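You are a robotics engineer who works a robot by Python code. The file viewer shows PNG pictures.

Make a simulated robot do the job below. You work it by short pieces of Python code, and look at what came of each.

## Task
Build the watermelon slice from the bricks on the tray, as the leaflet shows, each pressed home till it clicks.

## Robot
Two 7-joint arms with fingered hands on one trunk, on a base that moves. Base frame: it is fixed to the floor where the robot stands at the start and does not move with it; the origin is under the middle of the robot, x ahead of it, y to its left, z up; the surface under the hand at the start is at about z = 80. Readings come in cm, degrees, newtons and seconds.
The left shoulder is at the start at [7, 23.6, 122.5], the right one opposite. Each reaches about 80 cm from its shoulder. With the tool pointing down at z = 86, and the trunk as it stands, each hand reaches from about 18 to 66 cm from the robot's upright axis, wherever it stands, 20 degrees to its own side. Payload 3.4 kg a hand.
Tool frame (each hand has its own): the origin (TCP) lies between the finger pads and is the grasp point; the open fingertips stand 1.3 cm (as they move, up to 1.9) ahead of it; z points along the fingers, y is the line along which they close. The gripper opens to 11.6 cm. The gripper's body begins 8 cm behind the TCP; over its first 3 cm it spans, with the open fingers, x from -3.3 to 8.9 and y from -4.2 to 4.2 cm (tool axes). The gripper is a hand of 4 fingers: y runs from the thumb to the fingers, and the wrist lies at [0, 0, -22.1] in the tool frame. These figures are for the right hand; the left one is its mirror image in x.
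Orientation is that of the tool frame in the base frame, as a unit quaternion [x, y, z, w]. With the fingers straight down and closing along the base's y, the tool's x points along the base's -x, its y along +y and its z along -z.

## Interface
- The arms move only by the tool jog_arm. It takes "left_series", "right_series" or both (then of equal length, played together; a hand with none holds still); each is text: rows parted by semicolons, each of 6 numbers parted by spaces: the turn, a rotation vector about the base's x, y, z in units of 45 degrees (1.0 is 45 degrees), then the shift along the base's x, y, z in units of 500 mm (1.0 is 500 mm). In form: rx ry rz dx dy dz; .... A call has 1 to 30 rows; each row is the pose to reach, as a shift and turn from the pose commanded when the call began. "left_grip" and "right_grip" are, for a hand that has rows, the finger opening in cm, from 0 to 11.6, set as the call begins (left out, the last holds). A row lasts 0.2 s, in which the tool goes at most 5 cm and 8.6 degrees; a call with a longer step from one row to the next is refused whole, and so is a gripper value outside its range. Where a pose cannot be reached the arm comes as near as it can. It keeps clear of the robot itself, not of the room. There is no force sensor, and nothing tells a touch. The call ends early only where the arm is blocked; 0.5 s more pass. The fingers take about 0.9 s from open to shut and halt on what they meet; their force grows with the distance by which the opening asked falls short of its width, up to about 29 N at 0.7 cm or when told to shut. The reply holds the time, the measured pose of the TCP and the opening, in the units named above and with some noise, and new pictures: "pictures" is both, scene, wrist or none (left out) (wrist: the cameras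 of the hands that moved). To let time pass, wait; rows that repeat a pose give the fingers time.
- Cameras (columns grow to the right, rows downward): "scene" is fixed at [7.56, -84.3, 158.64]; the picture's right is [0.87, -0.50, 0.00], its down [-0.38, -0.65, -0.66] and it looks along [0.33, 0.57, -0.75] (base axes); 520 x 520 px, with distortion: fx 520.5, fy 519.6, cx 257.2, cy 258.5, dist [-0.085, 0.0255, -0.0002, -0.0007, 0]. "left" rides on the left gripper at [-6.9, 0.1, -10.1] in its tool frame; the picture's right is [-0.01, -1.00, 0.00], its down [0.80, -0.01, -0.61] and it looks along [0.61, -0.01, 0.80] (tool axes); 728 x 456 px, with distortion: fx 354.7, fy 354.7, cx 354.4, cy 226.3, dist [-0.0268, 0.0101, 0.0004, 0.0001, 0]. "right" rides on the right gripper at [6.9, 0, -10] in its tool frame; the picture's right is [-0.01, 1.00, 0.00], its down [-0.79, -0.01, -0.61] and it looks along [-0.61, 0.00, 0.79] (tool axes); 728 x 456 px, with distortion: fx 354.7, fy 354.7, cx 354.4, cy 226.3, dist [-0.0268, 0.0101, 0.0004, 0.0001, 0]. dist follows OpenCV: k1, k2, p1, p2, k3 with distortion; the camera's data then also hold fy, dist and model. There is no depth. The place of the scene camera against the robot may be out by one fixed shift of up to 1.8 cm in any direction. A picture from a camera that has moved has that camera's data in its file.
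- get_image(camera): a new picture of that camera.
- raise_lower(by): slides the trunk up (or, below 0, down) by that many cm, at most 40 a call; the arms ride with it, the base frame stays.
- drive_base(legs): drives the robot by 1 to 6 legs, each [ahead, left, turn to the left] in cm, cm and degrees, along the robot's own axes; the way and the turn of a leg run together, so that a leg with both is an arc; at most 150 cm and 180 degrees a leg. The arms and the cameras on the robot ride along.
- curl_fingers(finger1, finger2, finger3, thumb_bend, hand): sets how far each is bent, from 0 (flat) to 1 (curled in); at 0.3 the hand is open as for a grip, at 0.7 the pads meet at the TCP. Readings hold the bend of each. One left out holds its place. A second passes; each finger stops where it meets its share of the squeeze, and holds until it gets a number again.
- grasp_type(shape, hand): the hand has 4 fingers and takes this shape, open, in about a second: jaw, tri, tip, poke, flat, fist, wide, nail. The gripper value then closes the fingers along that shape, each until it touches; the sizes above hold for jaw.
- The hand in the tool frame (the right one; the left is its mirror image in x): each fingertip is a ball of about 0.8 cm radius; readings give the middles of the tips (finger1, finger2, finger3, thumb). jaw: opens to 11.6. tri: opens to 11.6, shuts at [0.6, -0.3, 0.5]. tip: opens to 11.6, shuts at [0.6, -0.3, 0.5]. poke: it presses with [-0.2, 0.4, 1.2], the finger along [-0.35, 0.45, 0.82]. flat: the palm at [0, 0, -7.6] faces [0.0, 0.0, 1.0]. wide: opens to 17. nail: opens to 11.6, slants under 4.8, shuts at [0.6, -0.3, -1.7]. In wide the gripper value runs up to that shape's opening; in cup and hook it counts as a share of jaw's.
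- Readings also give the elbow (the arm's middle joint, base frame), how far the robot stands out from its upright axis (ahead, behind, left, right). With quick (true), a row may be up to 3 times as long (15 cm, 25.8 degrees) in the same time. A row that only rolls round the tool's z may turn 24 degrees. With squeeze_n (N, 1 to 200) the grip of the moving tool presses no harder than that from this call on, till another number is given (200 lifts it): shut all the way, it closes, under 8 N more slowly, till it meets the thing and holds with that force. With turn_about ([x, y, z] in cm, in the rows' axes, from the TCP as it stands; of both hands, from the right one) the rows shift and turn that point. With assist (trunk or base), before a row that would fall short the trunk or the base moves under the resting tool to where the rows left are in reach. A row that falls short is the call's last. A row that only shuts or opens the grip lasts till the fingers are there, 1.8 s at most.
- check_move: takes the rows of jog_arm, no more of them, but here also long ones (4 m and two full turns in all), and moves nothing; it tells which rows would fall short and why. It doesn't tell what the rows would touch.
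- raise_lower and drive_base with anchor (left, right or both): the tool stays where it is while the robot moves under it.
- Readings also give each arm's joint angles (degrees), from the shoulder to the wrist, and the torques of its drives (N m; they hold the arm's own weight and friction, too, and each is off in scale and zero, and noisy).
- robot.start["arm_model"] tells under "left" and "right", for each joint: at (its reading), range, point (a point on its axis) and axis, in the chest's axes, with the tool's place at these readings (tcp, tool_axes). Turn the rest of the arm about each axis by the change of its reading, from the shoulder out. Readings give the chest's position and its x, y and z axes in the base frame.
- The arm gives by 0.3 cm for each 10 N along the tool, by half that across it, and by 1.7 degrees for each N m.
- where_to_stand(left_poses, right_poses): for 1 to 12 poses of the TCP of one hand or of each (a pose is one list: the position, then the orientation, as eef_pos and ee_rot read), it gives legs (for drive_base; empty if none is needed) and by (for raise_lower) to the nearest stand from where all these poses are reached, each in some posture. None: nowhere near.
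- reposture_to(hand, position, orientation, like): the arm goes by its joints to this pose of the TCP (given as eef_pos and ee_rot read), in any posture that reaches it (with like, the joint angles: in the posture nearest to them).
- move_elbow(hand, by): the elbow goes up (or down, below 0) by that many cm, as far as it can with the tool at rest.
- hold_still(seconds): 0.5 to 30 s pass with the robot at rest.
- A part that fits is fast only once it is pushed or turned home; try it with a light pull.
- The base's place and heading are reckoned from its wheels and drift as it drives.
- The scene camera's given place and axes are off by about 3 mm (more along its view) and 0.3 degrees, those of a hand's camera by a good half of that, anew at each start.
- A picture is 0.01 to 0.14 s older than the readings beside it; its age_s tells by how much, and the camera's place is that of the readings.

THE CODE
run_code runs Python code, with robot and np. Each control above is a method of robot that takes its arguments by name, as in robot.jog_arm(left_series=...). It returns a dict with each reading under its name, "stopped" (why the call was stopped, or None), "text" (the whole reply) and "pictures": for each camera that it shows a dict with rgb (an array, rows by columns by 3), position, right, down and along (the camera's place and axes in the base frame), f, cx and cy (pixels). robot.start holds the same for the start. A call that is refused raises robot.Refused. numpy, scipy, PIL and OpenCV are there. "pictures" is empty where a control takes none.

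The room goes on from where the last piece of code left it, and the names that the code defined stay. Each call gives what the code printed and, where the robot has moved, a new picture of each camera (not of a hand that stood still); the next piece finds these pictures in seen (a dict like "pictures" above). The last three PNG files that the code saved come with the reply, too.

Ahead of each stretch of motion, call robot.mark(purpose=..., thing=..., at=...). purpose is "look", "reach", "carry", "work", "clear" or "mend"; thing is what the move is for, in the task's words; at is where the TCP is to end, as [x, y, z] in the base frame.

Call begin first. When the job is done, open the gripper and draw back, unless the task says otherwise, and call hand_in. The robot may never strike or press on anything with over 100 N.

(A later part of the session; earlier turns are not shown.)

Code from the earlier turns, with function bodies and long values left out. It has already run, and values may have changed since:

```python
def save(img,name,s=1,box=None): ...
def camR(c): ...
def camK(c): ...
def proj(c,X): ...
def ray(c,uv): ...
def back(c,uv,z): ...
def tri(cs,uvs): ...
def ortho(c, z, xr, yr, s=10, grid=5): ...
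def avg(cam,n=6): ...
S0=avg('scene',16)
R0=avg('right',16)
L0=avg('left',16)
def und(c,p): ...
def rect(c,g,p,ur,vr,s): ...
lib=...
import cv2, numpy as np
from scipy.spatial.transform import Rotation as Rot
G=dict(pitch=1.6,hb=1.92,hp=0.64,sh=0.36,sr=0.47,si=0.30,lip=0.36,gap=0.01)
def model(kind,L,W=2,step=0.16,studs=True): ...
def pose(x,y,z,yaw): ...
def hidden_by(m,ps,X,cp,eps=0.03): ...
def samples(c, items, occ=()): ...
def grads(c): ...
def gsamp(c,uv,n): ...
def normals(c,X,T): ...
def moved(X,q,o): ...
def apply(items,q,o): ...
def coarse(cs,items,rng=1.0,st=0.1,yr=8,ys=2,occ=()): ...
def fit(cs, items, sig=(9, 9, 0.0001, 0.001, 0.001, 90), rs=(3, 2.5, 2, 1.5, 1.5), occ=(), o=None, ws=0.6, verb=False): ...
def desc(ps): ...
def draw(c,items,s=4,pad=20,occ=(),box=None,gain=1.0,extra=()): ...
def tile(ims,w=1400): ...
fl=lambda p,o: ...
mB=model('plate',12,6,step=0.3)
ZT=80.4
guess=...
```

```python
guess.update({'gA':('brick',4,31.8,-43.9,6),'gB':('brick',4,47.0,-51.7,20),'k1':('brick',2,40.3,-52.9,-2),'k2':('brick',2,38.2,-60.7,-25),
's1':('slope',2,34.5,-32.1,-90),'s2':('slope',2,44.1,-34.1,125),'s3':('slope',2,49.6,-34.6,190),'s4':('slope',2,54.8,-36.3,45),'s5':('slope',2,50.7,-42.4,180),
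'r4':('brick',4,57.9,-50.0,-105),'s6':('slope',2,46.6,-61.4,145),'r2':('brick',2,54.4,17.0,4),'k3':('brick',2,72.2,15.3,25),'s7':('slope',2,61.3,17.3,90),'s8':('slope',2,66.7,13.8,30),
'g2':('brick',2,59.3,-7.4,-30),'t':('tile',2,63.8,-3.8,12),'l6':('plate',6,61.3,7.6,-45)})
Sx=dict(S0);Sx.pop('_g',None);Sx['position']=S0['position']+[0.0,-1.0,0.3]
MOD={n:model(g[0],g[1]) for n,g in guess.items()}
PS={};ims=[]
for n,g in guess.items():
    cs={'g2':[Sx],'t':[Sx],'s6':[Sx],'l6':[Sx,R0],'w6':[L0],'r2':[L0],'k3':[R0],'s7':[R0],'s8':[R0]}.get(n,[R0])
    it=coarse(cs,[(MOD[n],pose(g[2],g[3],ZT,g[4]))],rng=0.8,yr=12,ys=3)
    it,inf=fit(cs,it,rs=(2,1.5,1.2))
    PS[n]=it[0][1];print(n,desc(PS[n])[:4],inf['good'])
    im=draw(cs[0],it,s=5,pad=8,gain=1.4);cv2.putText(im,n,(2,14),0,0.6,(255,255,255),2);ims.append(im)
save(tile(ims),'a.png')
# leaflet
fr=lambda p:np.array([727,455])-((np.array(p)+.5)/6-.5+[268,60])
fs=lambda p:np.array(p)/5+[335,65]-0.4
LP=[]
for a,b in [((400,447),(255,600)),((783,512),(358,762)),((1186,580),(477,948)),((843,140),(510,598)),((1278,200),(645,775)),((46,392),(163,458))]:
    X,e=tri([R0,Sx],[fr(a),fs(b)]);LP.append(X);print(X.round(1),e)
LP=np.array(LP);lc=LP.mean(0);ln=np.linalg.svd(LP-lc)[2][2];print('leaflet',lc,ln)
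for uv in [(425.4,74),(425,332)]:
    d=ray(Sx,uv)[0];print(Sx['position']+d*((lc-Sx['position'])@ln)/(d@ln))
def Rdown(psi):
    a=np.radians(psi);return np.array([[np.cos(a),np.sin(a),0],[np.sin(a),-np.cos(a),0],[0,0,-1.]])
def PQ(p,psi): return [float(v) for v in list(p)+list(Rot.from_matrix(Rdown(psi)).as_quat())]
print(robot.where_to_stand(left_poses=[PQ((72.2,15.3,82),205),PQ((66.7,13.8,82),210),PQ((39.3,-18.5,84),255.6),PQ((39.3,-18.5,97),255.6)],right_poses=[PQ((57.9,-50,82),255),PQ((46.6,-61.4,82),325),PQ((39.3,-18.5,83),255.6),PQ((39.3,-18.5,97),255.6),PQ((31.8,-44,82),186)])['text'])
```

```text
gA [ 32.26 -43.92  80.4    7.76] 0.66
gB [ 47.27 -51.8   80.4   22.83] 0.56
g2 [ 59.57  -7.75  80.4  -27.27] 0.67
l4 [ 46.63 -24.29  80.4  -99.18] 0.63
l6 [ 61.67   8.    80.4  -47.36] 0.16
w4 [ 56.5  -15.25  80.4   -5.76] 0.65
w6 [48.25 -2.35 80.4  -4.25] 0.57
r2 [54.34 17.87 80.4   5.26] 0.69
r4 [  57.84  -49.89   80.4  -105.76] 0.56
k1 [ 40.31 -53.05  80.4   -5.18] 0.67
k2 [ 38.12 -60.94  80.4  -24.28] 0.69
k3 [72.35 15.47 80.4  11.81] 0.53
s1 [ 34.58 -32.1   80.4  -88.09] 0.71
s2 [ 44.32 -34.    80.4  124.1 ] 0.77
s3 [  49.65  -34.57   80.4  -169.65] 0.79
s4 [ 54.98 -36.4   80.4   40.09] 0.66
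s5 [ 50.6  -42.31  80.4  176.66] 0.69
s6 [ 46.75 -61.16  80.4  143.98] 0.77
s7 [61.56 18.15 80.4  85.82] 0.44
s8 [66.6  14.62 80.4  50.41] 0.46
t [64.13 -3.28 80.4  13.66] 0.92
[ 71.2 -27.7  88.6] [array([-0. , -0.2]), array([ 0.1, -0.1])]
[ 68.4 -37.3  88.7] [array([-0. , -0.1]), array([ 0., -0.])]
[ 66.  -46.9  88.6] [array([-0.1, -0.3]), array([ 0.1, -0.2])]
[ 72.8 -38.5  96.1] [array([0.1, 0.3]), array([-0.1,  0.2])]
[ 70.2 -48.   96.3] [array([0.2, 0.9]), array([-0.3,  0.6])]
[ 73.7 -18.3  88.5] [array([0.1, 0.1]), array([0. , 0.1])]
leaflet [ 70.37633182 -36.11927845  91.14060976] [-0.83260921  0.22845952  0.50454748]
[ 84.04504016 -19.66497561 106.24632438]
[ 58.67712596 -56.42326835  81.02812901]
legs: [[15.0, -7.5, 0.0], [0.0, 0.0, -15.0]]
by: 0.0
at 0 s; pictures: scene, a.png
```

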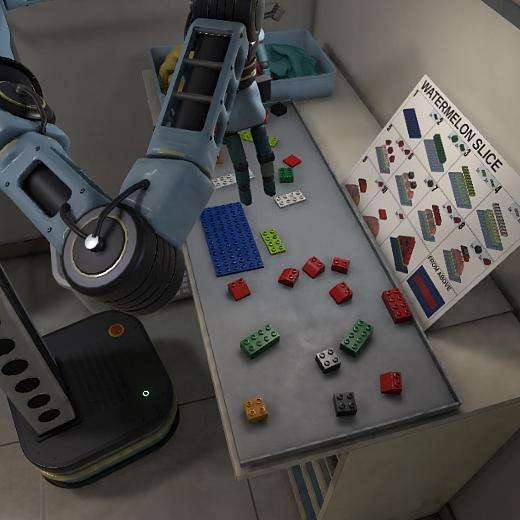

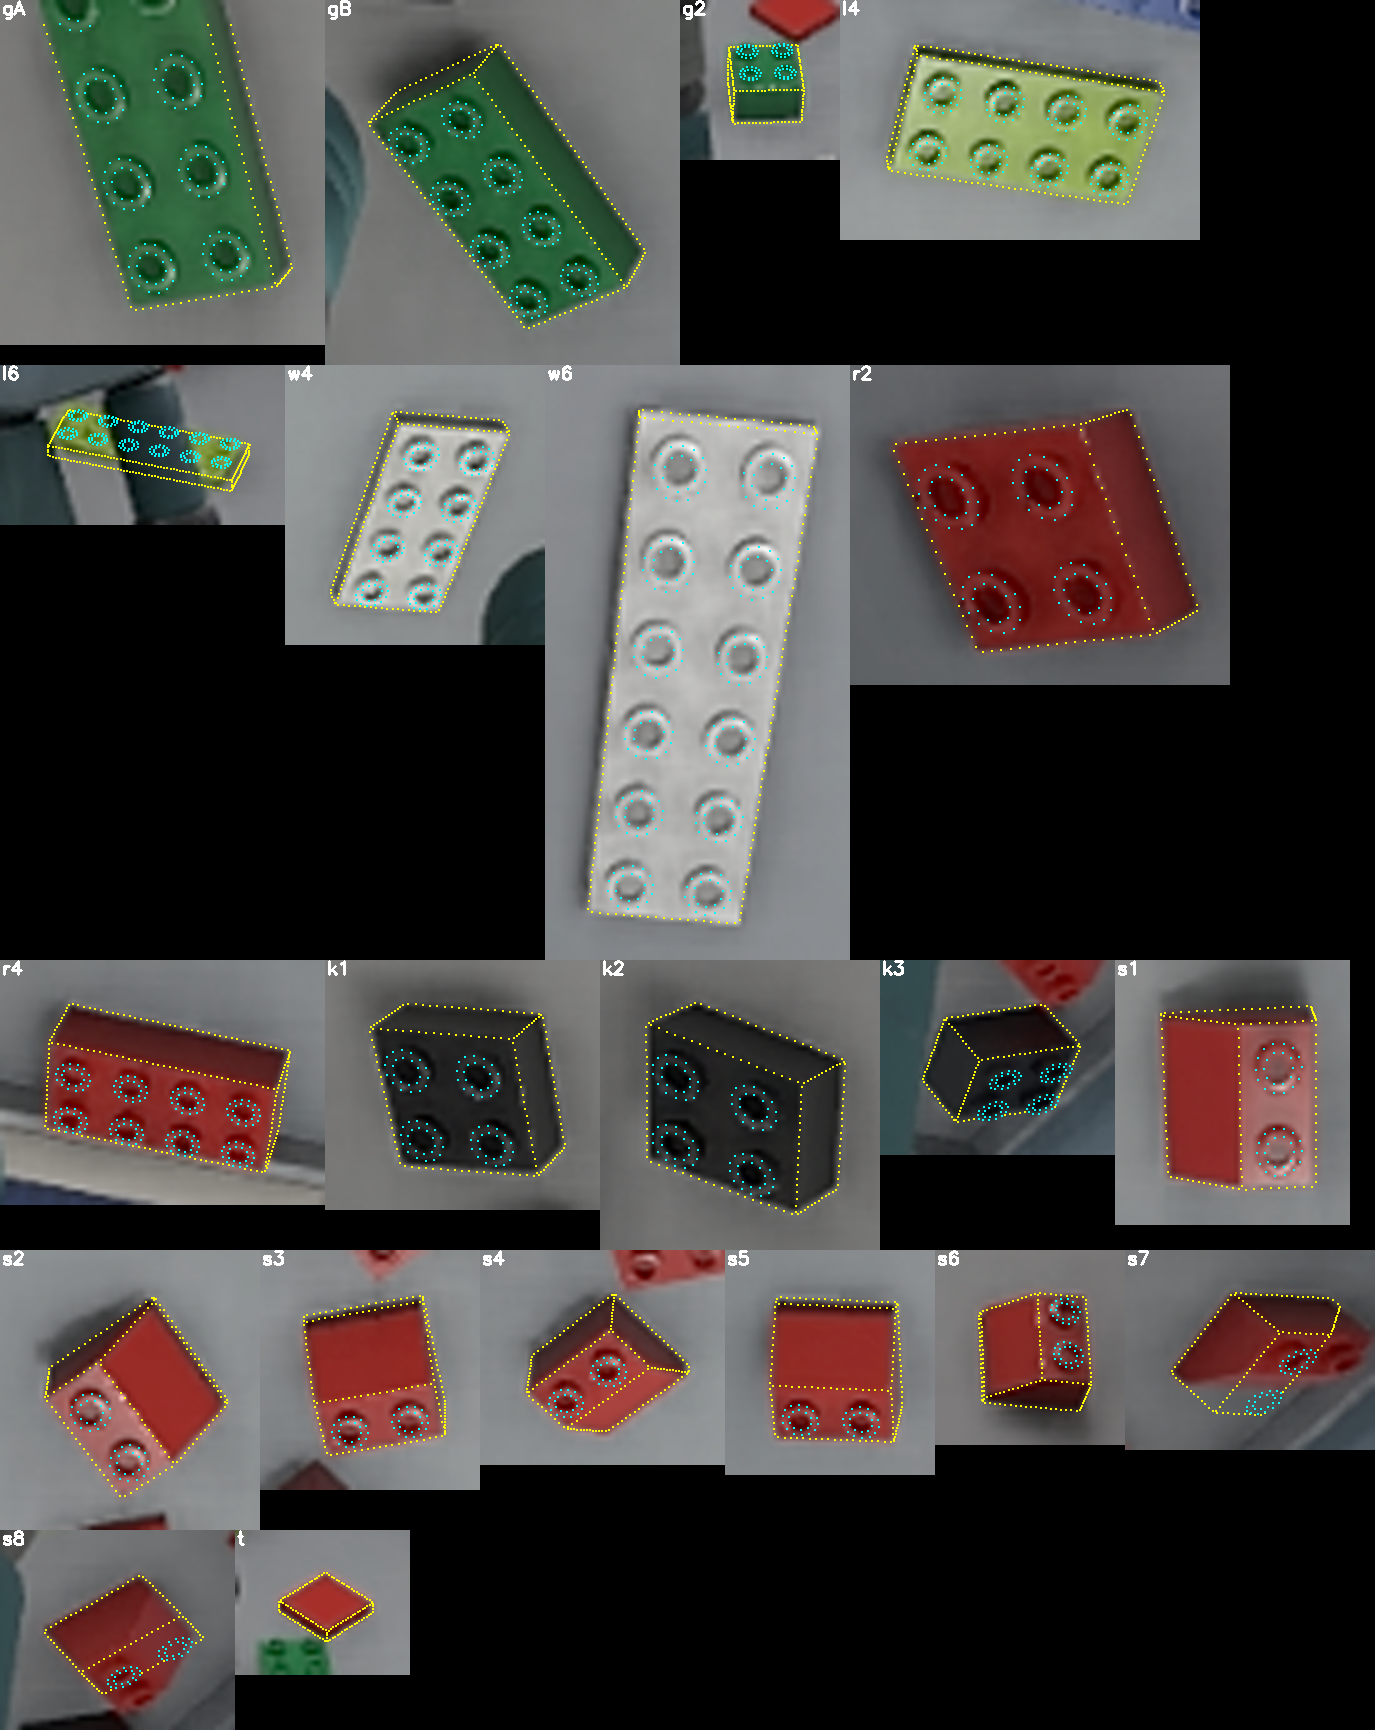

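```python
g=lambda im,k:(255*(im/255.)**(1/k)).astype(np.uint8)
save(g(S0['rgb'],1.8),'a.png',3,(0,250,420,520))
save(np.hstack([g(R0['rgb'],1.6)[0:110,520:728],g(L0['rgb'],1.6)[160:270,150:430]]),'b.png',3)
for uv in [(165,302),(190,296)]: print(back(S0,uv,0))
for n,ys in (('s7',(0,90,180,270)),('s8',(50,140,230,320))):
    for y in ys:
        it=coarse([R0],[(MOD[n],pose(*PS[n][1],y))],rng=1.0,yr=12,ys=3);it,inf=fit([R0],it,rs=(2,1.5,1.2));print(n,desc(it[0][1]),inf['good'])
```

```text
[35.30889441 34.04570192  0.        ]
[44.74288604 31.9288969   0.        ]
s7 [61.57 18.12 80.4  -4.07 -0.   -0.  ] 0.62
s7 [61.56 18.14 80.4  85.81 -0.   -0.  ] 0.44
s7 [ 61.52  18.16  80.4  176.02   0.     0.  ] 0.34
s7 [ 61.57  18.1   80.4  -94.53  -0.     0.  ] 0.39
s8 [66.6  14.62 80.4  50.37  0.    0.  ] 0.44
s8 [ 66.6   14.59  80.4  138.32   0.     0.  ] 0.58
s8 [  66.57   14.55   80.4  -131.02   -0.     -0.  ] 0.42
s8 [ 66.62  14.59  80.4  -39.46   0.     0.  ] 0.39
at 0 s; pictures: a.png, b.png
```

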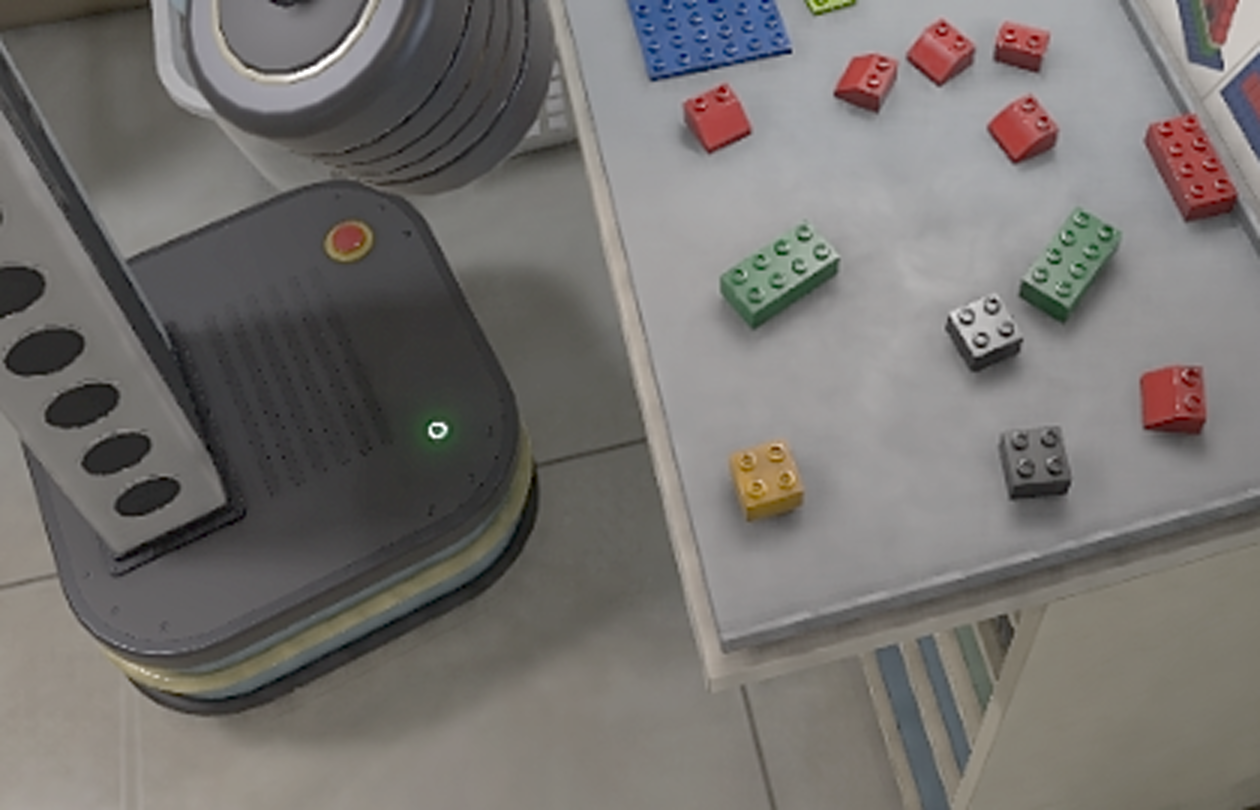

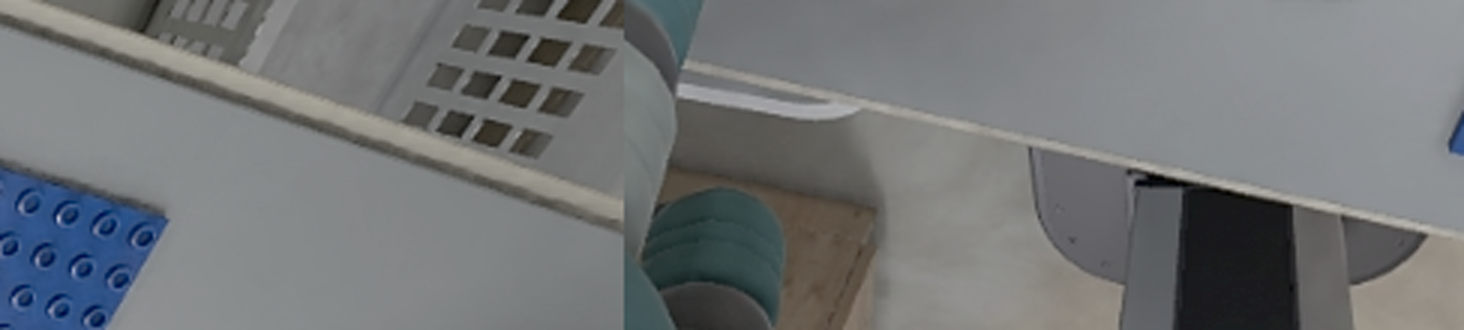

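```python
PS['s7']=pose(61.57,18.12,ZT,-4.07);PS['s8']=pose(66.6,14.59,ZT,138.3)
mot=r'''
from scipy.ndimage import gaussian_filter1d
def meas(r,h): return np.array(r[h+'_eef_pos'],float),Rot.from_quat(r[h+'_ee_rot']).as_matrix()
def psi_of(R): return np.degrees(np.arctan2(R[1,0],R[0,0]))%360
def tilt_of(R): return np.degrees(np.cross([0,0,-1.],R[:,2]))[:2]
def plan(h,pts,R1=None,v=4.0,w=8.0,rs=(0.0,1.0),rnd=2.0,ease=True,long=False,nmin=1):
    p0,R0_=CMD[h];R1=R0_ if R1 is None else R1
    rv=Rot.from_matrix(R1@R0_.T).as_rotvec()
    if long: a=np.linalg.norm(rv);rv=rv*(a-2*np.pi)/a
    Pp=np.array([p0]+[np.array(p,float) for p in pts]);d=np.r_[0,np.cumsum(np.linalg.norm(np.diff(Pp,axis=0),axis=1)+1e-6)]
    n=400;s=np.linspace(0,1,n);Q=np.stack([np.interp(s*d[-1],d,Pp[:,k]) for k in range(3)],1)
    if len(Pp)>2 and rnd>0:
        sg=min(rnd/2/d[-1]*n,n/8);m=int(4*sg)+2
        E=np.vstack([2*Q[0]-Q[m:0:-1],Q,2*Q[-1]-Q[-2:-m-2:-1]]);Q=gaussian_filter1d(E,sg,axis=0)[m:-m];Q[0]=Pp[0];Q[-1]=Pp[-1]
    f=np.clip((s-rs[0])/(rs[1]-rs[0]),0,1)
    ds=np.linalg.norm(np.diff(Q,axis=0),axis=1);vv=np.full(n-1,v)
    if ease:
        sm=(s[1:]+s[:-1])/2*d[-1];vv=np.minimum(vv,np.sqrt(2*1.6*np.minimum(sm+0.15,(d[-1]-sm)*0.6+0.1)))
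    dt=np.maximum(ds/vv,np.diff(f)*np.degrees(np.linalg.norm(rv))/w)+1e-9;T=np.r_[0,np.cumsum(dt)]
    N=max(nmin,int(np.ceil(T[-1]-1e-6)));tt=np.arange(1,N+1)/N*T[-1]
    rows=np.c_[np.interp(tt,T,f)[:,None]*np.degrees(rv)/45,(np.stack([np.interp(tt,T,Q[:,k]) for k in range(3)],1)-p0)/50]
    return rows
def txt(rows): return '; '.join(' '.join('%.5f'%x for x in r) for r in rows)
def play(left=None,right=None,lg=None,rg=None,pics='none',quiet=False,delay={},**kw):
    global last
    RR={h:np.asarray(r) for h,r in(('left',left),('right',right)) if r is not None}
    for h,k in delay.items(): RR[h]=np.vstack([np.zeros((k,6)),RR[h]])
    N=max(len(r) for r in RR.values());assert N<=30,N
    a=dict(kw)
    for h,r in RR.items(): a[h+'_series']=txt(np.vstack([r]+[r[-1:]]*(N-len(r))))
    if lg is not None:a['left_grip']=lg
    if rg is not None:a['right_grip']=rg
    if pics!='none':a['pictures']=pics
    last=robot.jog_arm(**a)
    for h,r in RR.items():
        p,R=CMD[h];CMD[h]=(p+r[-1,3:]*50,Rot.from_rotvec(np.radians(r[-1,:3]*45)).as_matrix()@R)
        if not quiet: show(h)
    if last['stopped']: print('STOPPED',last['stopped'],last['text'][:600])
    return last
def show(h,r=None):
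    r=r or last;p,R=meas(r,h);pc,Rc=CMD[h]
    print(h[0],'t%.1f'%r['time_s'],p,'psi %.1f'%psi_of(R),'err',(p-pc).round(2),np.degrees(Rot.from_matrix(R@Rc.T).as_rotvec()).round(2),'w',r[h+'_gripper_width'],'q',np.round(r[h+'_joint angles']).astype(int))
def chk(h,rows): 
    t=robot.check_move(**{h+'_series':txt(rows)})['text'];return t
'''
exec(mot)
np.set_printoptions(suppress=True,linewidth=160)
robot.mark(purpose='reach',thing='green 2x4 brick',at=[35.1,-44.2,112.7])
last=robot.drive_base(legs=[[9.9,-2.9,-13]])
print(last['text'])
CMD={h:meas(last,h) for h in('left','right')}
```

```text
time_s: 2.0
left_eef_pos: [61.41, -15.74, 104.89]
left_ee_rot: [0.114, 0.993, 0.001, -0.001]
left_gripper_width: 11.6
left_shape: jaw
left_bend: [0.3, 0.3, 0.3, 0.3]
left_fingertips: [[-1.92, 6.61, 0.58], [1.91, 6.59, 0.49], [1.87, -6.6, 0.56], [-1.9, -6.58, 0.53]]
left_joint angles: [89.7, 7.1, -80.3, 64.6, -94.4, 98.6, -32.8]
left_joint torques: [12.51, -0.16, 5.88, -1.94, 0.15, 0.19, -0.15]
left_elbow: [48.47, 11.94, 122.92]
right_eef_pos: [34.76, -44.02, 112.77]
right_ee_rot: [0.115, 0.993, 0.001, -0.002]
right_gripper_width: 11.61
right_shape: jaw
right_bend: [0.3, 0.3, 0.3, 0.3]
right_fingertips: [[1.92, 6.61, 0.54], [-1.93, 6.57, 0.52], [-1.9, -6.65, 0.53], [1.91, -6.59, 0.53]]
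right_joint angles: [53.7, 82.1, -25.9, 127.1, -76.1, 115.0, 135.4]
right_joint torques: [5.16, 4.09, 4.83, -0.95, -0.1, -0.02, -0.01]
right_elbow: [9.95, -56.11, 121.52]
trunk travel left (down, up): [-73.1, 20.9]
robot x, y, heading: [9.54, -4.5, -13.1]
stands out: [63.0, 26.3, 31.0, 57.6]
chest position: [9.74, -4.17, 122.33]
chest axes: [[0.9737, -0.2277, -0.0022], [0.2277, 0.9737, 0.0009], [0.0019, -0.0014, 1.0]]
at 2 s; pictures: scene, right, left
```

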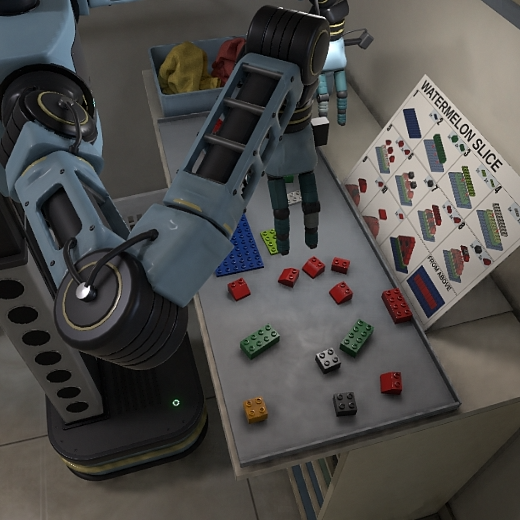

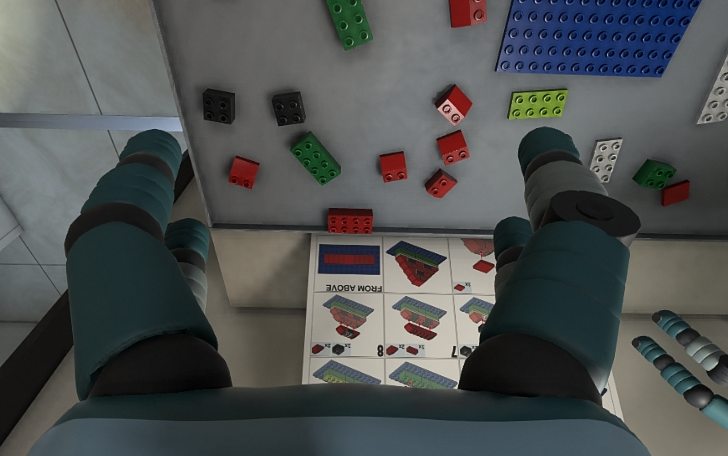

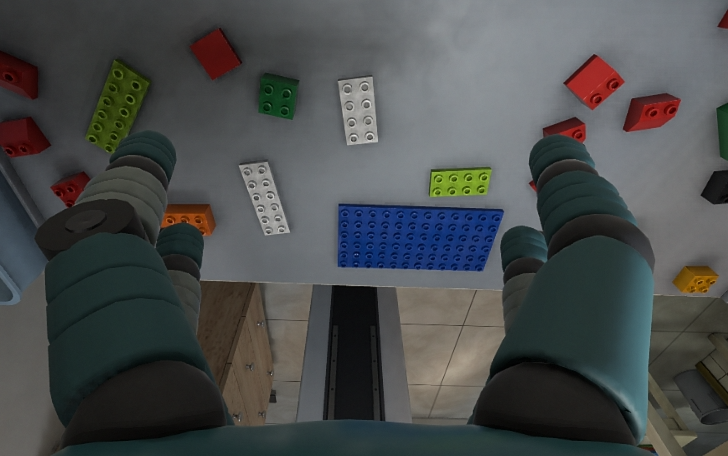

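```python
R1=avg('right',6);L1=avg('left',6);S1=avg('scene',4)
for h,c in(('right',R1),('left',L1)):
    p,R=meas(last,h);print(h,((c['position']-p)@R).round(2),(camR(c)@R).round(4).tolist())
    p,R=meas(robot.start,h);c=robot.start['pictures'][h];print(h,((c['position']-p)@R).round(2),(camR(c)@R).round(4).tolist())
PS['B']=pose(39.3,-18.55,ZT,-104.4);MOD['B']=mB
FR={};FL={}
for c,F,names in((R1,FR,['gA','gB','k1','k2','s2','s3','s4','s5','s6','r4','l4','w4','g2','t','B']),(L1,FL,['B','l4','w4','w6','g2','t','l6','s4','s5','s7','s8'])):
    for n in names:
        it=coarse([c],[(MOD[n],PS[n])],rng=0.7,yr=4,ys=2);it,inf=fit([c],it,rs=(2,1.5,1.2));F[n]=it[0][1]
        it2,inf2=fit([c],it,sig=(9,9,9,1e-3,1e-3,90),rs=(2,1.5,1.2))
        print(n,desc(F[n])[:4],(desc(F[n])-desc(PS[n]))[[0,1,3]].round(2),inf['good'],'free z',desc(it2[0][1])[2])
    print()
save(draw(L1,[(mB,FL['B'])],s=7,pad=10),'a.png')
save(R1['rgb'][::-1,::-1],'b.png',6,(310,60,440,270))
```

```text
right [  6.85  -0.   -10.08] [[-0.009, 0.9999, 0.0017], [-0.7937, -0.0061, -0.6083], [-0.6081, -0.0067, 0.7938]]
right [  6.98   0.16 -10.11] [[-0.0105, 1.0, -0.0006], [-0.7948, -0.0088, -0.6068], [-0.6068, -0.0058, 0.7948]]
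left [-6.69  0.12 -9.95] [[-0.0091, -0.9999, -0.0011], [0.7954, -0.0067, -0.6061], [0.606, -0.0063, 0.7955]]
left [ -6.61   0.14 -10.2 ] [[-0.0088, -1.0, -0.0019], [0.7967, -0.0059, -0.6043], [0.6042, -0.0068, 0.7968]]
gA [ 32.04 -44.16  80.4    7.41] [-0.22 -0.24 -0.35] 0.61 free z 79.93
gB [ 46.99 -52.18  80.4   22.25] [-0.28 -0.38 -0.58] 0.55 free z 79.71
k1 [ 40.01 -53.36  80.4   -6.58] [-0.3  -0.31 -1.4 ] 0.63 free z 79.56
k2 [ 37.77 -61.23  80.4  -24.95] [-0.35 -0.29 -0.67] 0.7 free z 79.57
s2 [ 44.2  -34.39  80.4  123.51] [-0.12 -0.39 -0.59] 0.78 free z 79.76
s3 [  49.49  -35.04   80.4  -170.17] [-0.16 -0.47 -0.52] 0.69 free z 80.13
s4 [ 54.81 -36.86  80.4   39.75] [-0.17 -0.46 -0.34] 0.71 free z 80.28
s5 [ 50.36 -42.76  80.4  177.44] [-0.24 -0.45  0.78] 0.67 free z 79.67
s6 [ 46.49 -61.99  80.4  143.97] [-0.26 -0.83 -0.01] 0.57 free z 80.35
r4 [  57.55  -50.38   80.4  -105.84] [-0.29 -0.49 -0.08] 0.61 free z 79.56
l4 [ 46.57 -24.66  80.4  -99.69] [-0.06 -0.37 -0.51] 0.63 free z 79.89
w4 [ 56.51 -15.75  80.4   -6.28] [ 0.01 -0.5  -0.52] 0.49 free z 80.12
g2 [ 60.15  -8.11  80.4  -26.14] [ 0.58 -0.36  1.13] 0.33 free z 80.26
t [64.   -3.81 80.4  11.46] [-0.13 -0.53 -2.2 ] 0.32 free z 78.72
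B [  39.49  -19.06   80.4  -105.28] [ 0.19 -0.51 -0.88] 0.39 free z 80.05

B [  38.92  -18.41   80.4  -104.84] [-0.38  0.14 -0.44] 0.4 free z 80.59
l4 [ 46.06 -24.08  80.4  -99.44] [-0.57  0.21 -0.26] 0.64 free z 80.5
w4 [ 56.14 -14.91  80.4   -5.75] [-0.36  0.34  0.01] 0.6 free z 80.63
w6 [48.51 -2.42 80.4  -4.51] [ 0.26 -0.07 -0.26] 0.5 free z 80.66
g2 [ 59.42  -7.99  80.4  -25.92] [-0.15 -0.24  1.35] 0.67 free z 80.42
t [64.   -3.63 80.4  12.84] [-0.13 -0.35 -0.82] 0.99 free z 80.25
l6 [ 61.48   8.18  80.4  -52.  ] [-0.19  0.18 -4.64] 0.54 free z 80.51
s4 [ 54.45 -36.47  80.4   40.83] [-0.53 -0.07  0.74] 0.62 free z 80.32
s5 [ 50.05 -42.47  80.4  177.26] [-0.55 -0.16  0.6 ] 0.52 free z 80.82
s7 [61.44 18.96 80.4  -3.42] [-0.13  0.84  0.65] 0.57 free z 79.72
s8 [ 66.56  15.33  80.4  138.89] [-0.04  0.74  0.59] 0.54 free z 80.82
at 2 s; pictures: a.png, b.png
```

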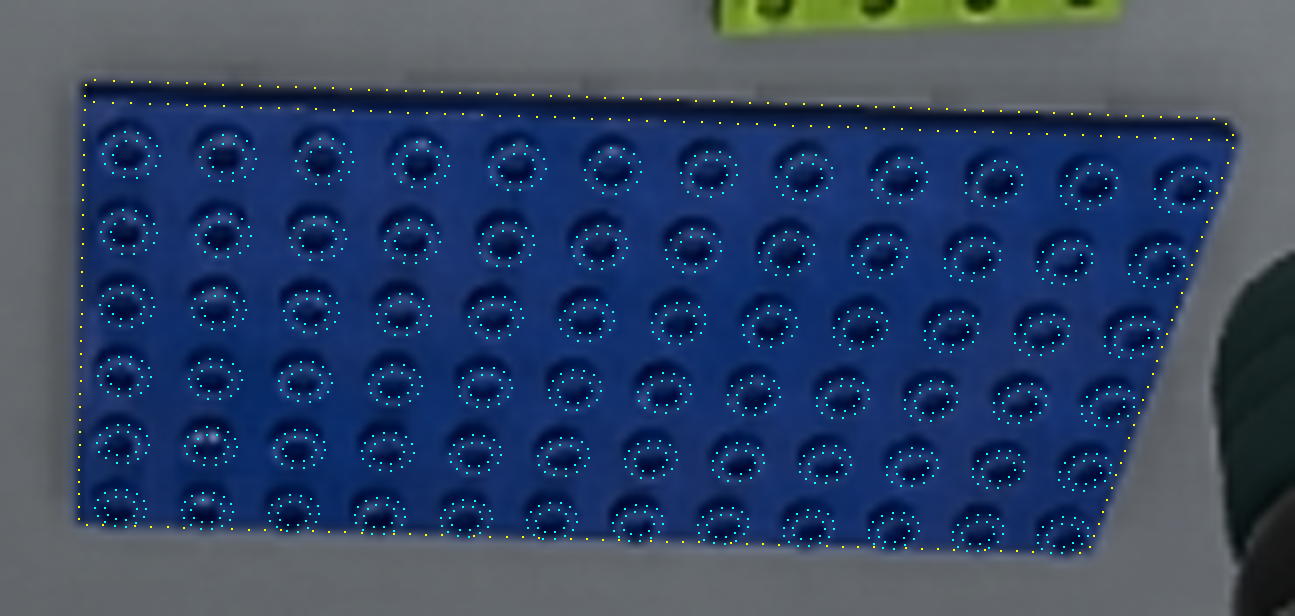

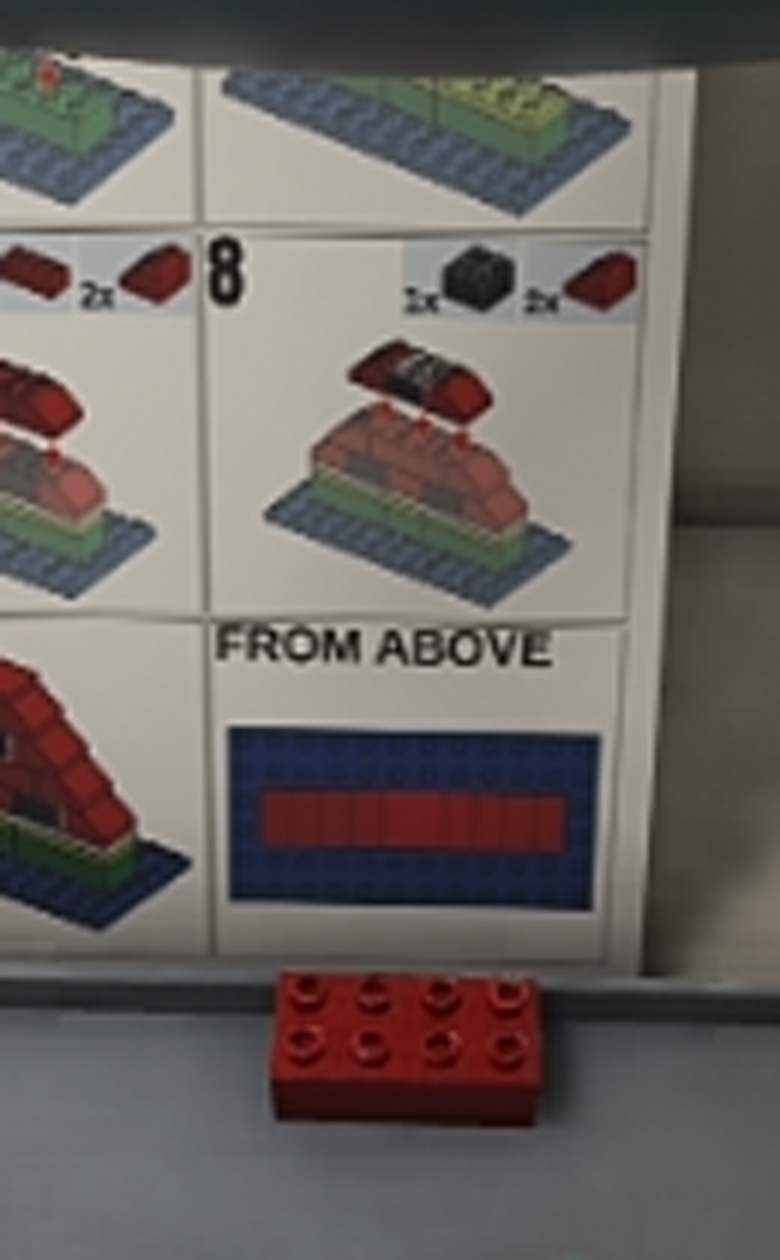

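```python
rows=plan('right',[(32.05,-44.15,87.0)],Rdown(187.4));print(len(rows),chk('right',rows))
robot.mark(purpose='reach',thing='green 2x4 brick',at=[32.05,-44.15,82.3])
play(right=rows,rg=5.6)
print(last['right_fingertips'],last['right_bend'])
c=avg('right',4);p,R=meas(last,'right');print(((c['position']-p)@R).round(2))
it=coarse([c],[(MOD['gA'],FR['gA'])],rng=0.7,yr=4,ys=2);it,inf=fit([c],it,sig=(9,9,9,1e-3,1e-3,90));print(desc(it[0][1]),inf)
save(draw(c,it,s=6,gain=1.3),'a.png')
```

```text
9 every row is in reach
right fingertips at the last pose, as now bent (base frame): [[29.3, -37.8, 86.6], [33.0, -37.3, 86.6], [34.7, -50.4, 86.6], [31.0, -50.9, 86.6]]
r t4.9 [ 31.96 -44.2   87.14] psi 187.2 err [-0.09 -0.05  0.14] [ 0.12 -0.11 -0.18] w 5.54 q [  24   92  -53  132 -109   67  114]
[[1.96, 3.63, 0.56], [-1.93, 3.59, 0.5], [-1.9, -3.58, 0.48], [1.89, -3.53, 0.38]] [0.51, 0.51, 0.51, 0.51]
[  6.89   0.19 -10.09]
[ 32.28 -43.88  80.21   7.21   0.     0.  ] {'n': 351, 'good': 0.51, 'rms': 0.4, 'sd': array([0.012, 0.005, 0.029, 0.001, 0.001, 0.144]), 'q': array([ 0.037, -0.011, -0.188,  0.   ,  0.   , -0.196])}
at 5 s; pictures: scene, right, a.png
```

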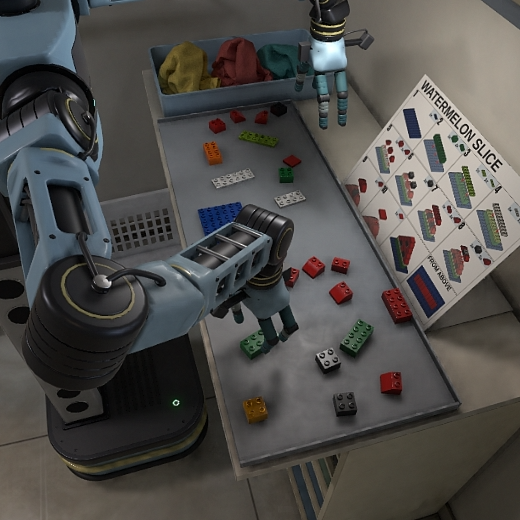

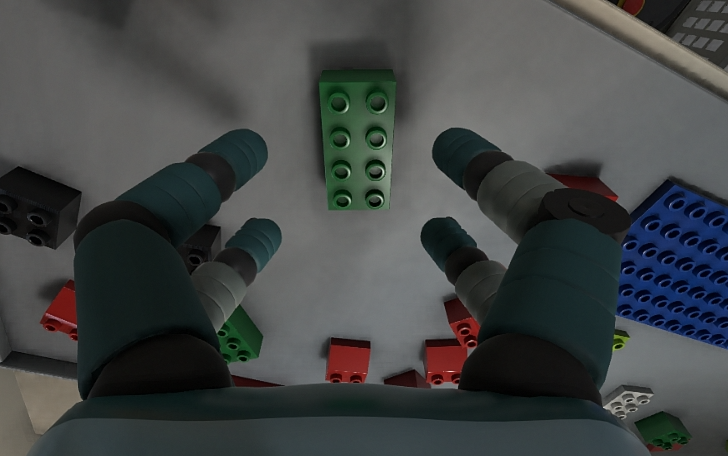

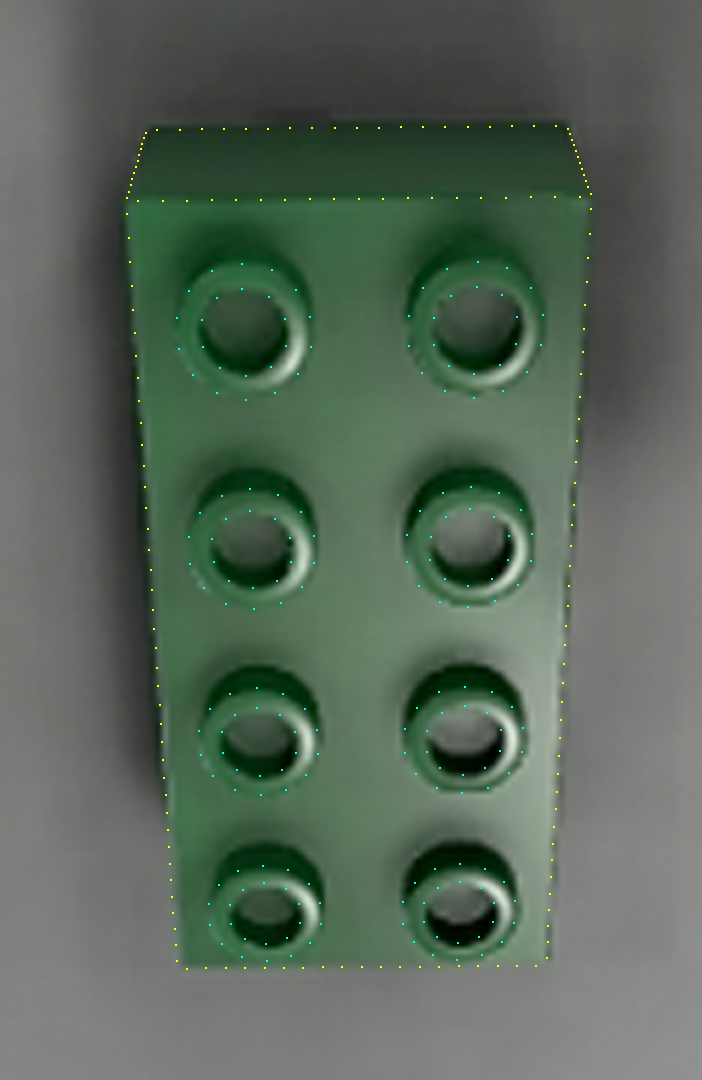

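```python
HV=[('right',c,last)]
def score(c,items,occ=()):
    X,T,K=samples(c,items,occ);uv,n=normals(c,X,T);g=gsamp(c,uv[None],n[None])[0];return [round(float(np.sqrt(g[K==k]).mean()),3) for k in(0,1,2) if (K==k).any()]
G0=dict(G)
for key,vals in (('sh',(0.3,0.34,0.38,0.42,0.46)),('sr',(0.42,0.44,0.46,0.48)),('si',(0.27,0.29,0.31,0.33)),('hb',(1.85,1.92,2.0)),('gap',(0,0.01,0.03,0.05))):
    for v in vals:
        G.update(G0);G[key]=v;m=model('brick',4);i2,inf=fit([c],[(m,it[0][1])],sig=(9,9,9,1e-3,1e-3,90),ws=0.6 if key in('hb','gap') else 0.01)
        print(key,v,desc(i2[0][1])[:4],score(c,i2),inf['rms'])
G.update(G0)
im=cv2.resize(g(c['rgb'],1.4)[110:290,200:500],None,fx=4,fy=4,interpolation=cv2.INTER_CUBIC)
MT={'right':(np.array([6.9,0.05,-10.05]),np.array([[-0.0098,1,0.0],[-0.7942,-0.0075,-0.6076],[-0.6075,-0.0062,0.7943]]))}
Rt=camR(c).T@MT['right'][1];pt=c['position']-Rt@MT['right'][0];print(pt,CMD['right'][0],psi_of(Rt),tilt_of(Rt))
for f in last['right_fingertips']:
    X=pt+Rt@np.array(f);d=X-c['position'];d/=np.linalg.norm(d);a=np.cross(d,[0,0,1]);a/=np.linalg.norm(a);b=np.cross(d,a)
    for t in np.arange(0,6.28,0.15):
        u=(proj(c,X+0.8*(a*np.cos(t)+b*np.sin(t)))-[200,110]+.5)*4-.5;cv2.circle(im,tuple(int(round(x)) for x in u),1,(255,255,0),-1)
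save(im,'a.png')
```

```text
sh 0.3 [ 32.28 -43.88  80.18   7.24] [2.825, 2.284, 3.136] 0.34
sh 0.34 [ 32.28 -43.88  80.18   7.24] [2.825, 2.441, 3.484] 0.34
sh 0.38 [ 32.28 -43.88  80.18   7.24] [2.824, 2.617, 3.881] 0.34
sh 0.42 [ 32.28 -43.88  80.18   7.24] [2.825, 2.796, 4.032] 0.34
sh 0.46 [ 32.28 -43.88  80.16   7.26] [2.827, 2.842, 4.062] 0.34
sr 0.42 [ 32.28 -43.88  80.18   7.24] [2.826, 3.155, 3.717] 0.34
sr 0.44 [ 32.28 -43.88  80.18   7.24] [2.826, 3.132, 3.713] 0.34
sr 0.46 [ 32.28 -43.88  80.18   7.24] [2.824, 2.805, 3.722] 0.34
sr 0.48 [ 32.28 -43.88  80.18   7.24] [2.824, 2.242, 3.725] 0.33
si 0.27 [ 32.28 -43.88  80.18   7.24] [2.825, 2.524, 2.409] 0.34
si 0.29 [ 32.28 -43.88  80.18   7.24] [2.824, 2.525, 3.42] 0.34
si 0.31 [ 32.28 -43.88  80.18   7.24] [2.826, 2.519, 3.872] 0.34
si 0.33 [ 32.28 -43.88  80.18   7.24] [2.824, 2.512, 4.078] 0.33
hb 1.85 [ 32.29 -43.88  80.27   7.21] [2.708, 2.695, 3.934] 0.41
hb 1.92 [ 32.28 -43.88  80.21   7.19] [2.777, 2.682, 3.939] 0.4
hb 2.0 [ 32.28 -43.87  80.13   7.23] [2.824, 2.687, 3.949] 0.37
gap 0 [ 32.31 -43.87  80.14   7.15] [2.74, 2.649, 3.798] 0.42
gap 0.01 [ 32.28 -43.88  80.21   7.19] [2.777, 2.682, 3.939] 0.4
gap 0.03 [ 32.22 -43.88  80.34   7.32] [2.835, 2.741, 4.127] 0.38
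gap 0.05 [ 32.17 -43.89  80.46   7.4 ] [2.864, 2.787, 4.131] 0.36
[ 31.93038741 -44.05236697  87.17155018] [ 32.05 -44.15  87.  ] 187.287732049981 [ 0.12533738 -0.00032888]
at 5 s; pictures: a.png
```

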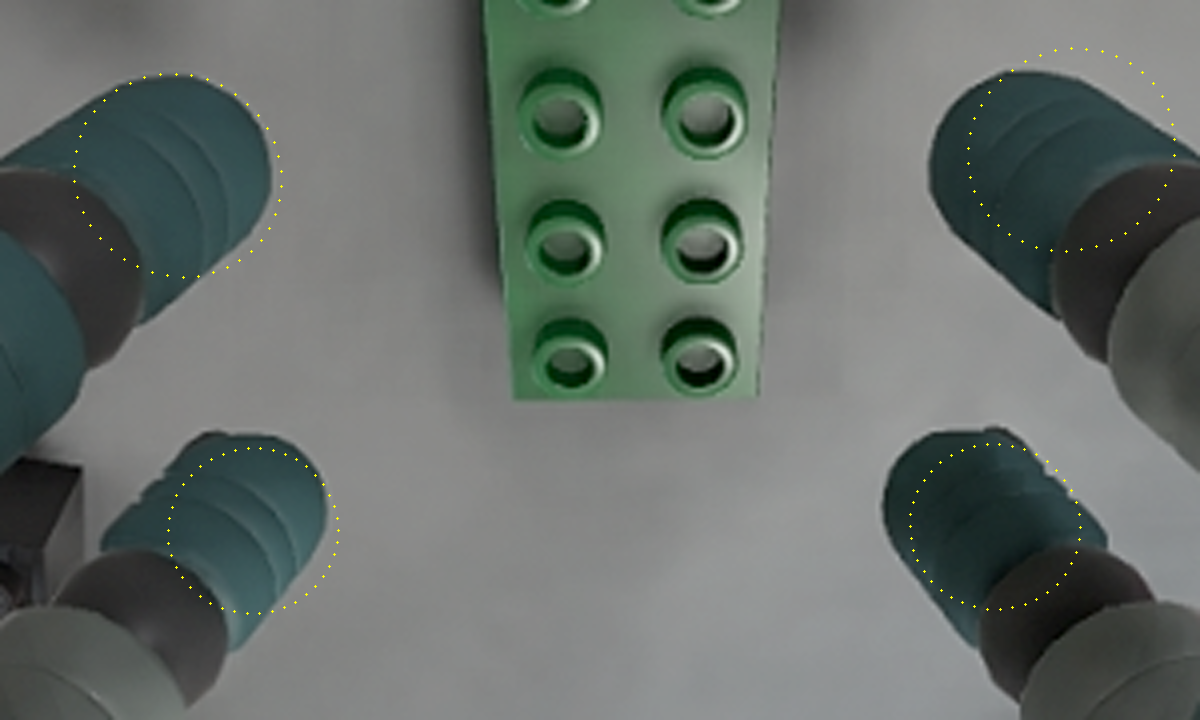

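```python
G.update(sh=0.45,sr=0.435,si=0.325,gap=0.025)
MOD={n:model(g_[0],g_[1]) for n,g_ in guess.items()};mB=MOD['B']=model('plate',12,6,step=0.25)
it,inf=fit([c],[(MOD['gA'],it[0][1])],sig=(9,9,9,1e-3,1e-3,90));print(desc(it[0][1]),inf)
ZT=80.35
tgt=np.array([32.24,-43.88,ZT+2.05])+0.17*Rdown(187.3)[:,1]
bias=np.array([-0.1,0.05,0.15])
play(right=plan('right',[tgt-bias],Rdown(187.4),v=2.5))
play(right=np.zeros((1,6)),rg=0)
print(last['right_fingertips'],last['right_bend'],last['right_joint torques'])
c=avg('right',4);HV.append(('right',c,last))
def tcp_cam(h,c):
    Rt=camR(c).T@MT[h][1];U,_,Vt=np.linalg.svd(Rt);Rt=U@Vt;return c['position']-Rt@MT[h][0],Rt
print(tcp_cam('right',c)[0],CMD['right'][0])
it2=coarse([c],it,rng=0.4,yr=2,ys=1);it2,inf=fit([c],it2,sig=(9,9,9,3,3,90));print(desc(it2[0][1]),inf)
save(draw(c,it2,s=5,gain=1.3,pad=50),'a.png')
```

```text
[ 32.23 -43.88  80.26   7.3    0.     0.  ] {'n': 351, 'good': 0.58, 'rms': 0.34, 'sd': array([0.012, 0.005, 0.028, 0.001, 0.001, 0.131]), 'q': array([-0.049, -0.007,  0.043,  0.   ,  0.   ,  0.087])}
r t6.0 [ 32.34 -43.61  82.28] psi 187.2 err [0.02 0.15 0.03] [ 0.12 -0.11 -0.18] w 5.54 q [  20   85  -56  126 -117   65  115]
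r t7.8 [ 32.22 -43.63  82.67] psi 187.2 err [-0.1   0.13  0.42] [ 0.01 -0.11 -0.18] w 1.67 q [  20   85  -56  126 -116   65  115]
[[1.92, 2.19, 0.53], [-1.89, 2.02, 0.58], [-1.85, -1.99, 0.62], [1.95, -1.69, 0.61]] [0.6, 0.62, 0.61, 0.64] [2.49, 5.67, 2.63, 1.24, -0.06, -0.13, -0.02]
[ 32.11875112 -43.65706921  82.70615814] [ 32.31839902 -43.76137794  82.25      ]
[ 32.15 -43.74  80.2    4.77  -0.07   0.45] {'n': 345, 'good': 0.55, 'rms': 0.36, 'sd': array([0.011, 0.012, 0.016, 0.35 , 0.206, 0.122]), 'q': array([ 0.017,  0.043, -0.051,  0.456, -0.033, -0.526])}
at 8 s; pictures: scene, right, a.png
```

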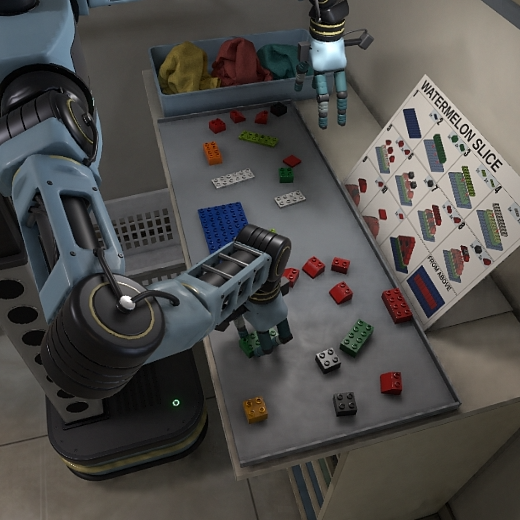

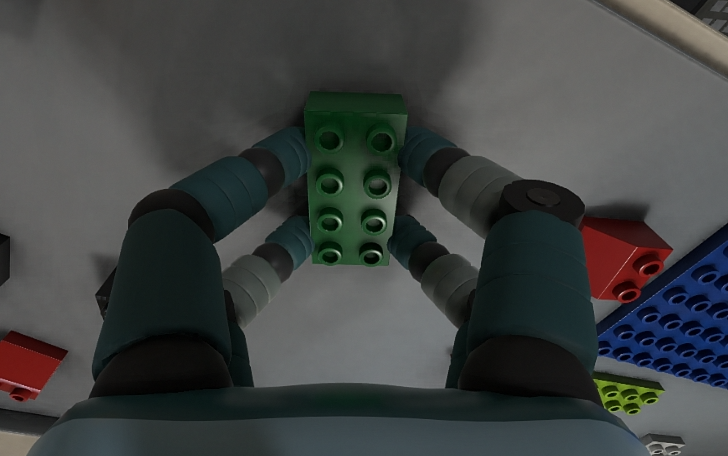

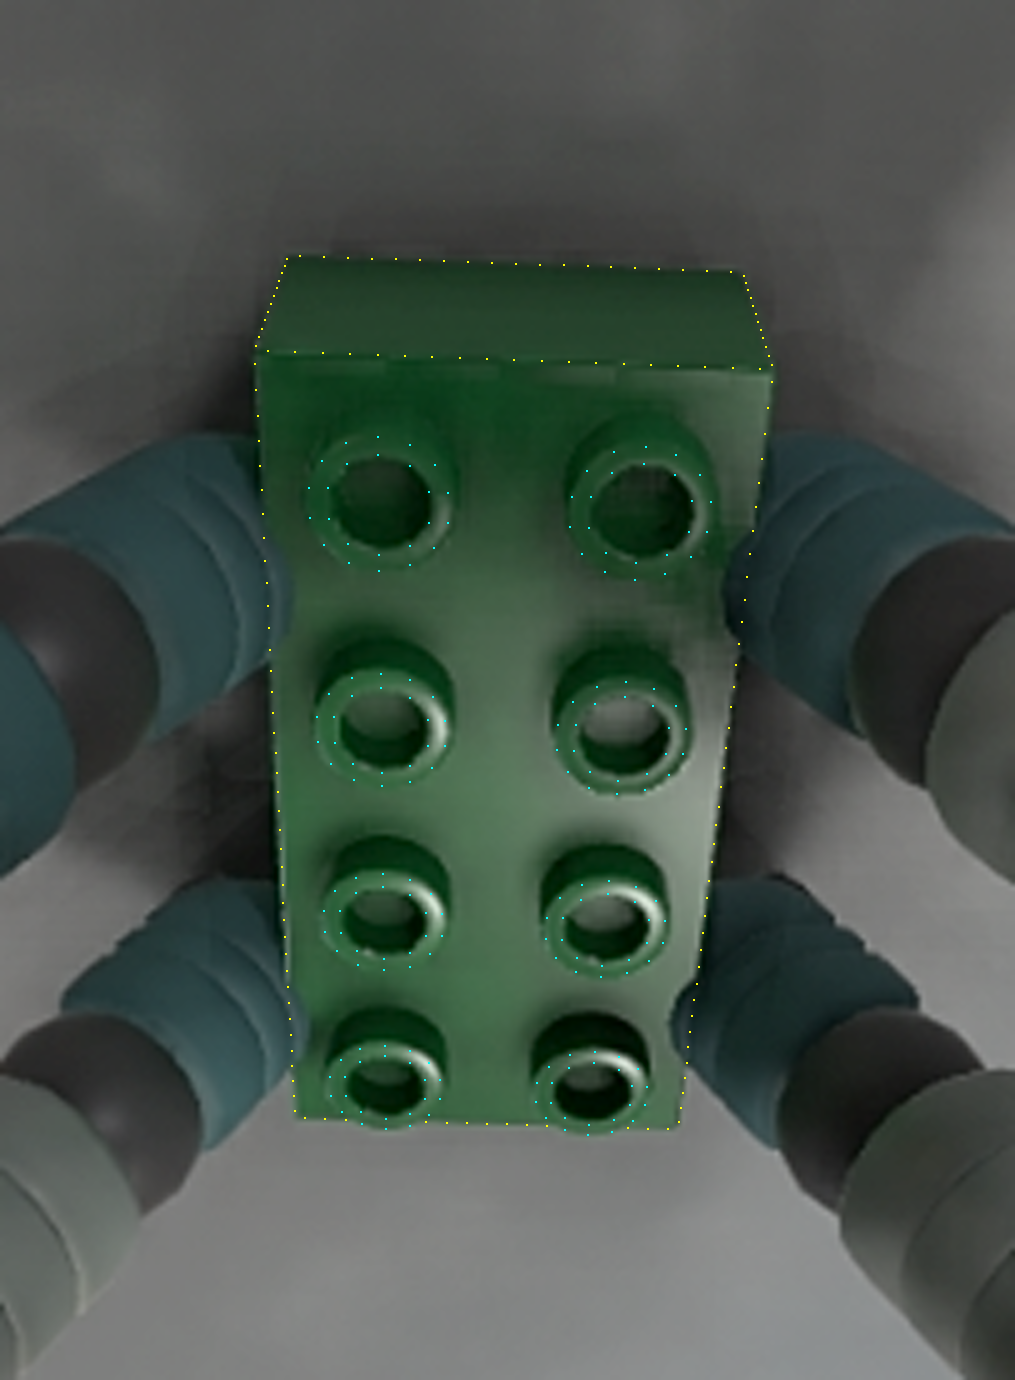

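```python
def inhand(h,c,ps):
    p,R=tcp_cam(h,c);return (R.T@ps[0],R.T@(ps[1]-p))
def fromhand(h,c,ih):
    p,R=tcp_cam(h,c);return (R@ih[0],R@ih[1]+p)
IH=inhand('right',c,it2[0][1]);print(IH[1])
robot.mark(purpose='carry',thing='green 2x4 brick',at=[40.4,-14.2,84.6])
play(right=plan('right',[CMD['right'][0]+[0,0,3.5]],v=1.5))
print(last['right_fingertips'],last['right_bend'],last['right_joint torques'])
c=avg('right',3);print(tcp_cam('right',c)[0]-CMD['right'][0])
it2=coarse([c],[(MOD['gA'],fromhand('right',c,IH))],rng=0.3,yr=2,ys=1);it2,inf=fit([c],it2,sig=(9,9,9,5,5,90));print(desc(it2[0][1]),inf)
IH=inhand('right',c,it2[0][1]);print(IH[1])
```

```text
[-0.01776055 -0.08716178  2.50231969]
r t8.9 [ 32.38 -43.66  85.71] psi 187.2 err [ 0.06  0.1  -0.04] [ 0.01 -0.11 -0.18] w 1.91 q [  22   89  -53  130 -112   68  115]
[[1.87, 1.94, 0.36], [-1.84, 1.8, 0.53], [-1.92, -1.57, 0.48], [1.87, -1.55, 0.42]] [0.62, 0.63, 0.65, 0.64] [4.99, 7.42, 5.09, 1.88, 0.05, 0.11, -0.01]
[-0.06140819  0.14986326  0.05695079]
[ 32.27 -43.65  83.45   5.38  -0.54  -0.37] {'n': 345, 'good': 0.52, 'rms': 0.38, 'sd': array([0.011, 0.012, 0.016, 0.355, 0.201, 0.128]), 'q': array([-0.013, -0.055,  0.147, -0.719, -0.616, -0.357])}
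[-0.01071391 -0.0407719   2.35509358]
at 9 s; pictures: scene, right
```

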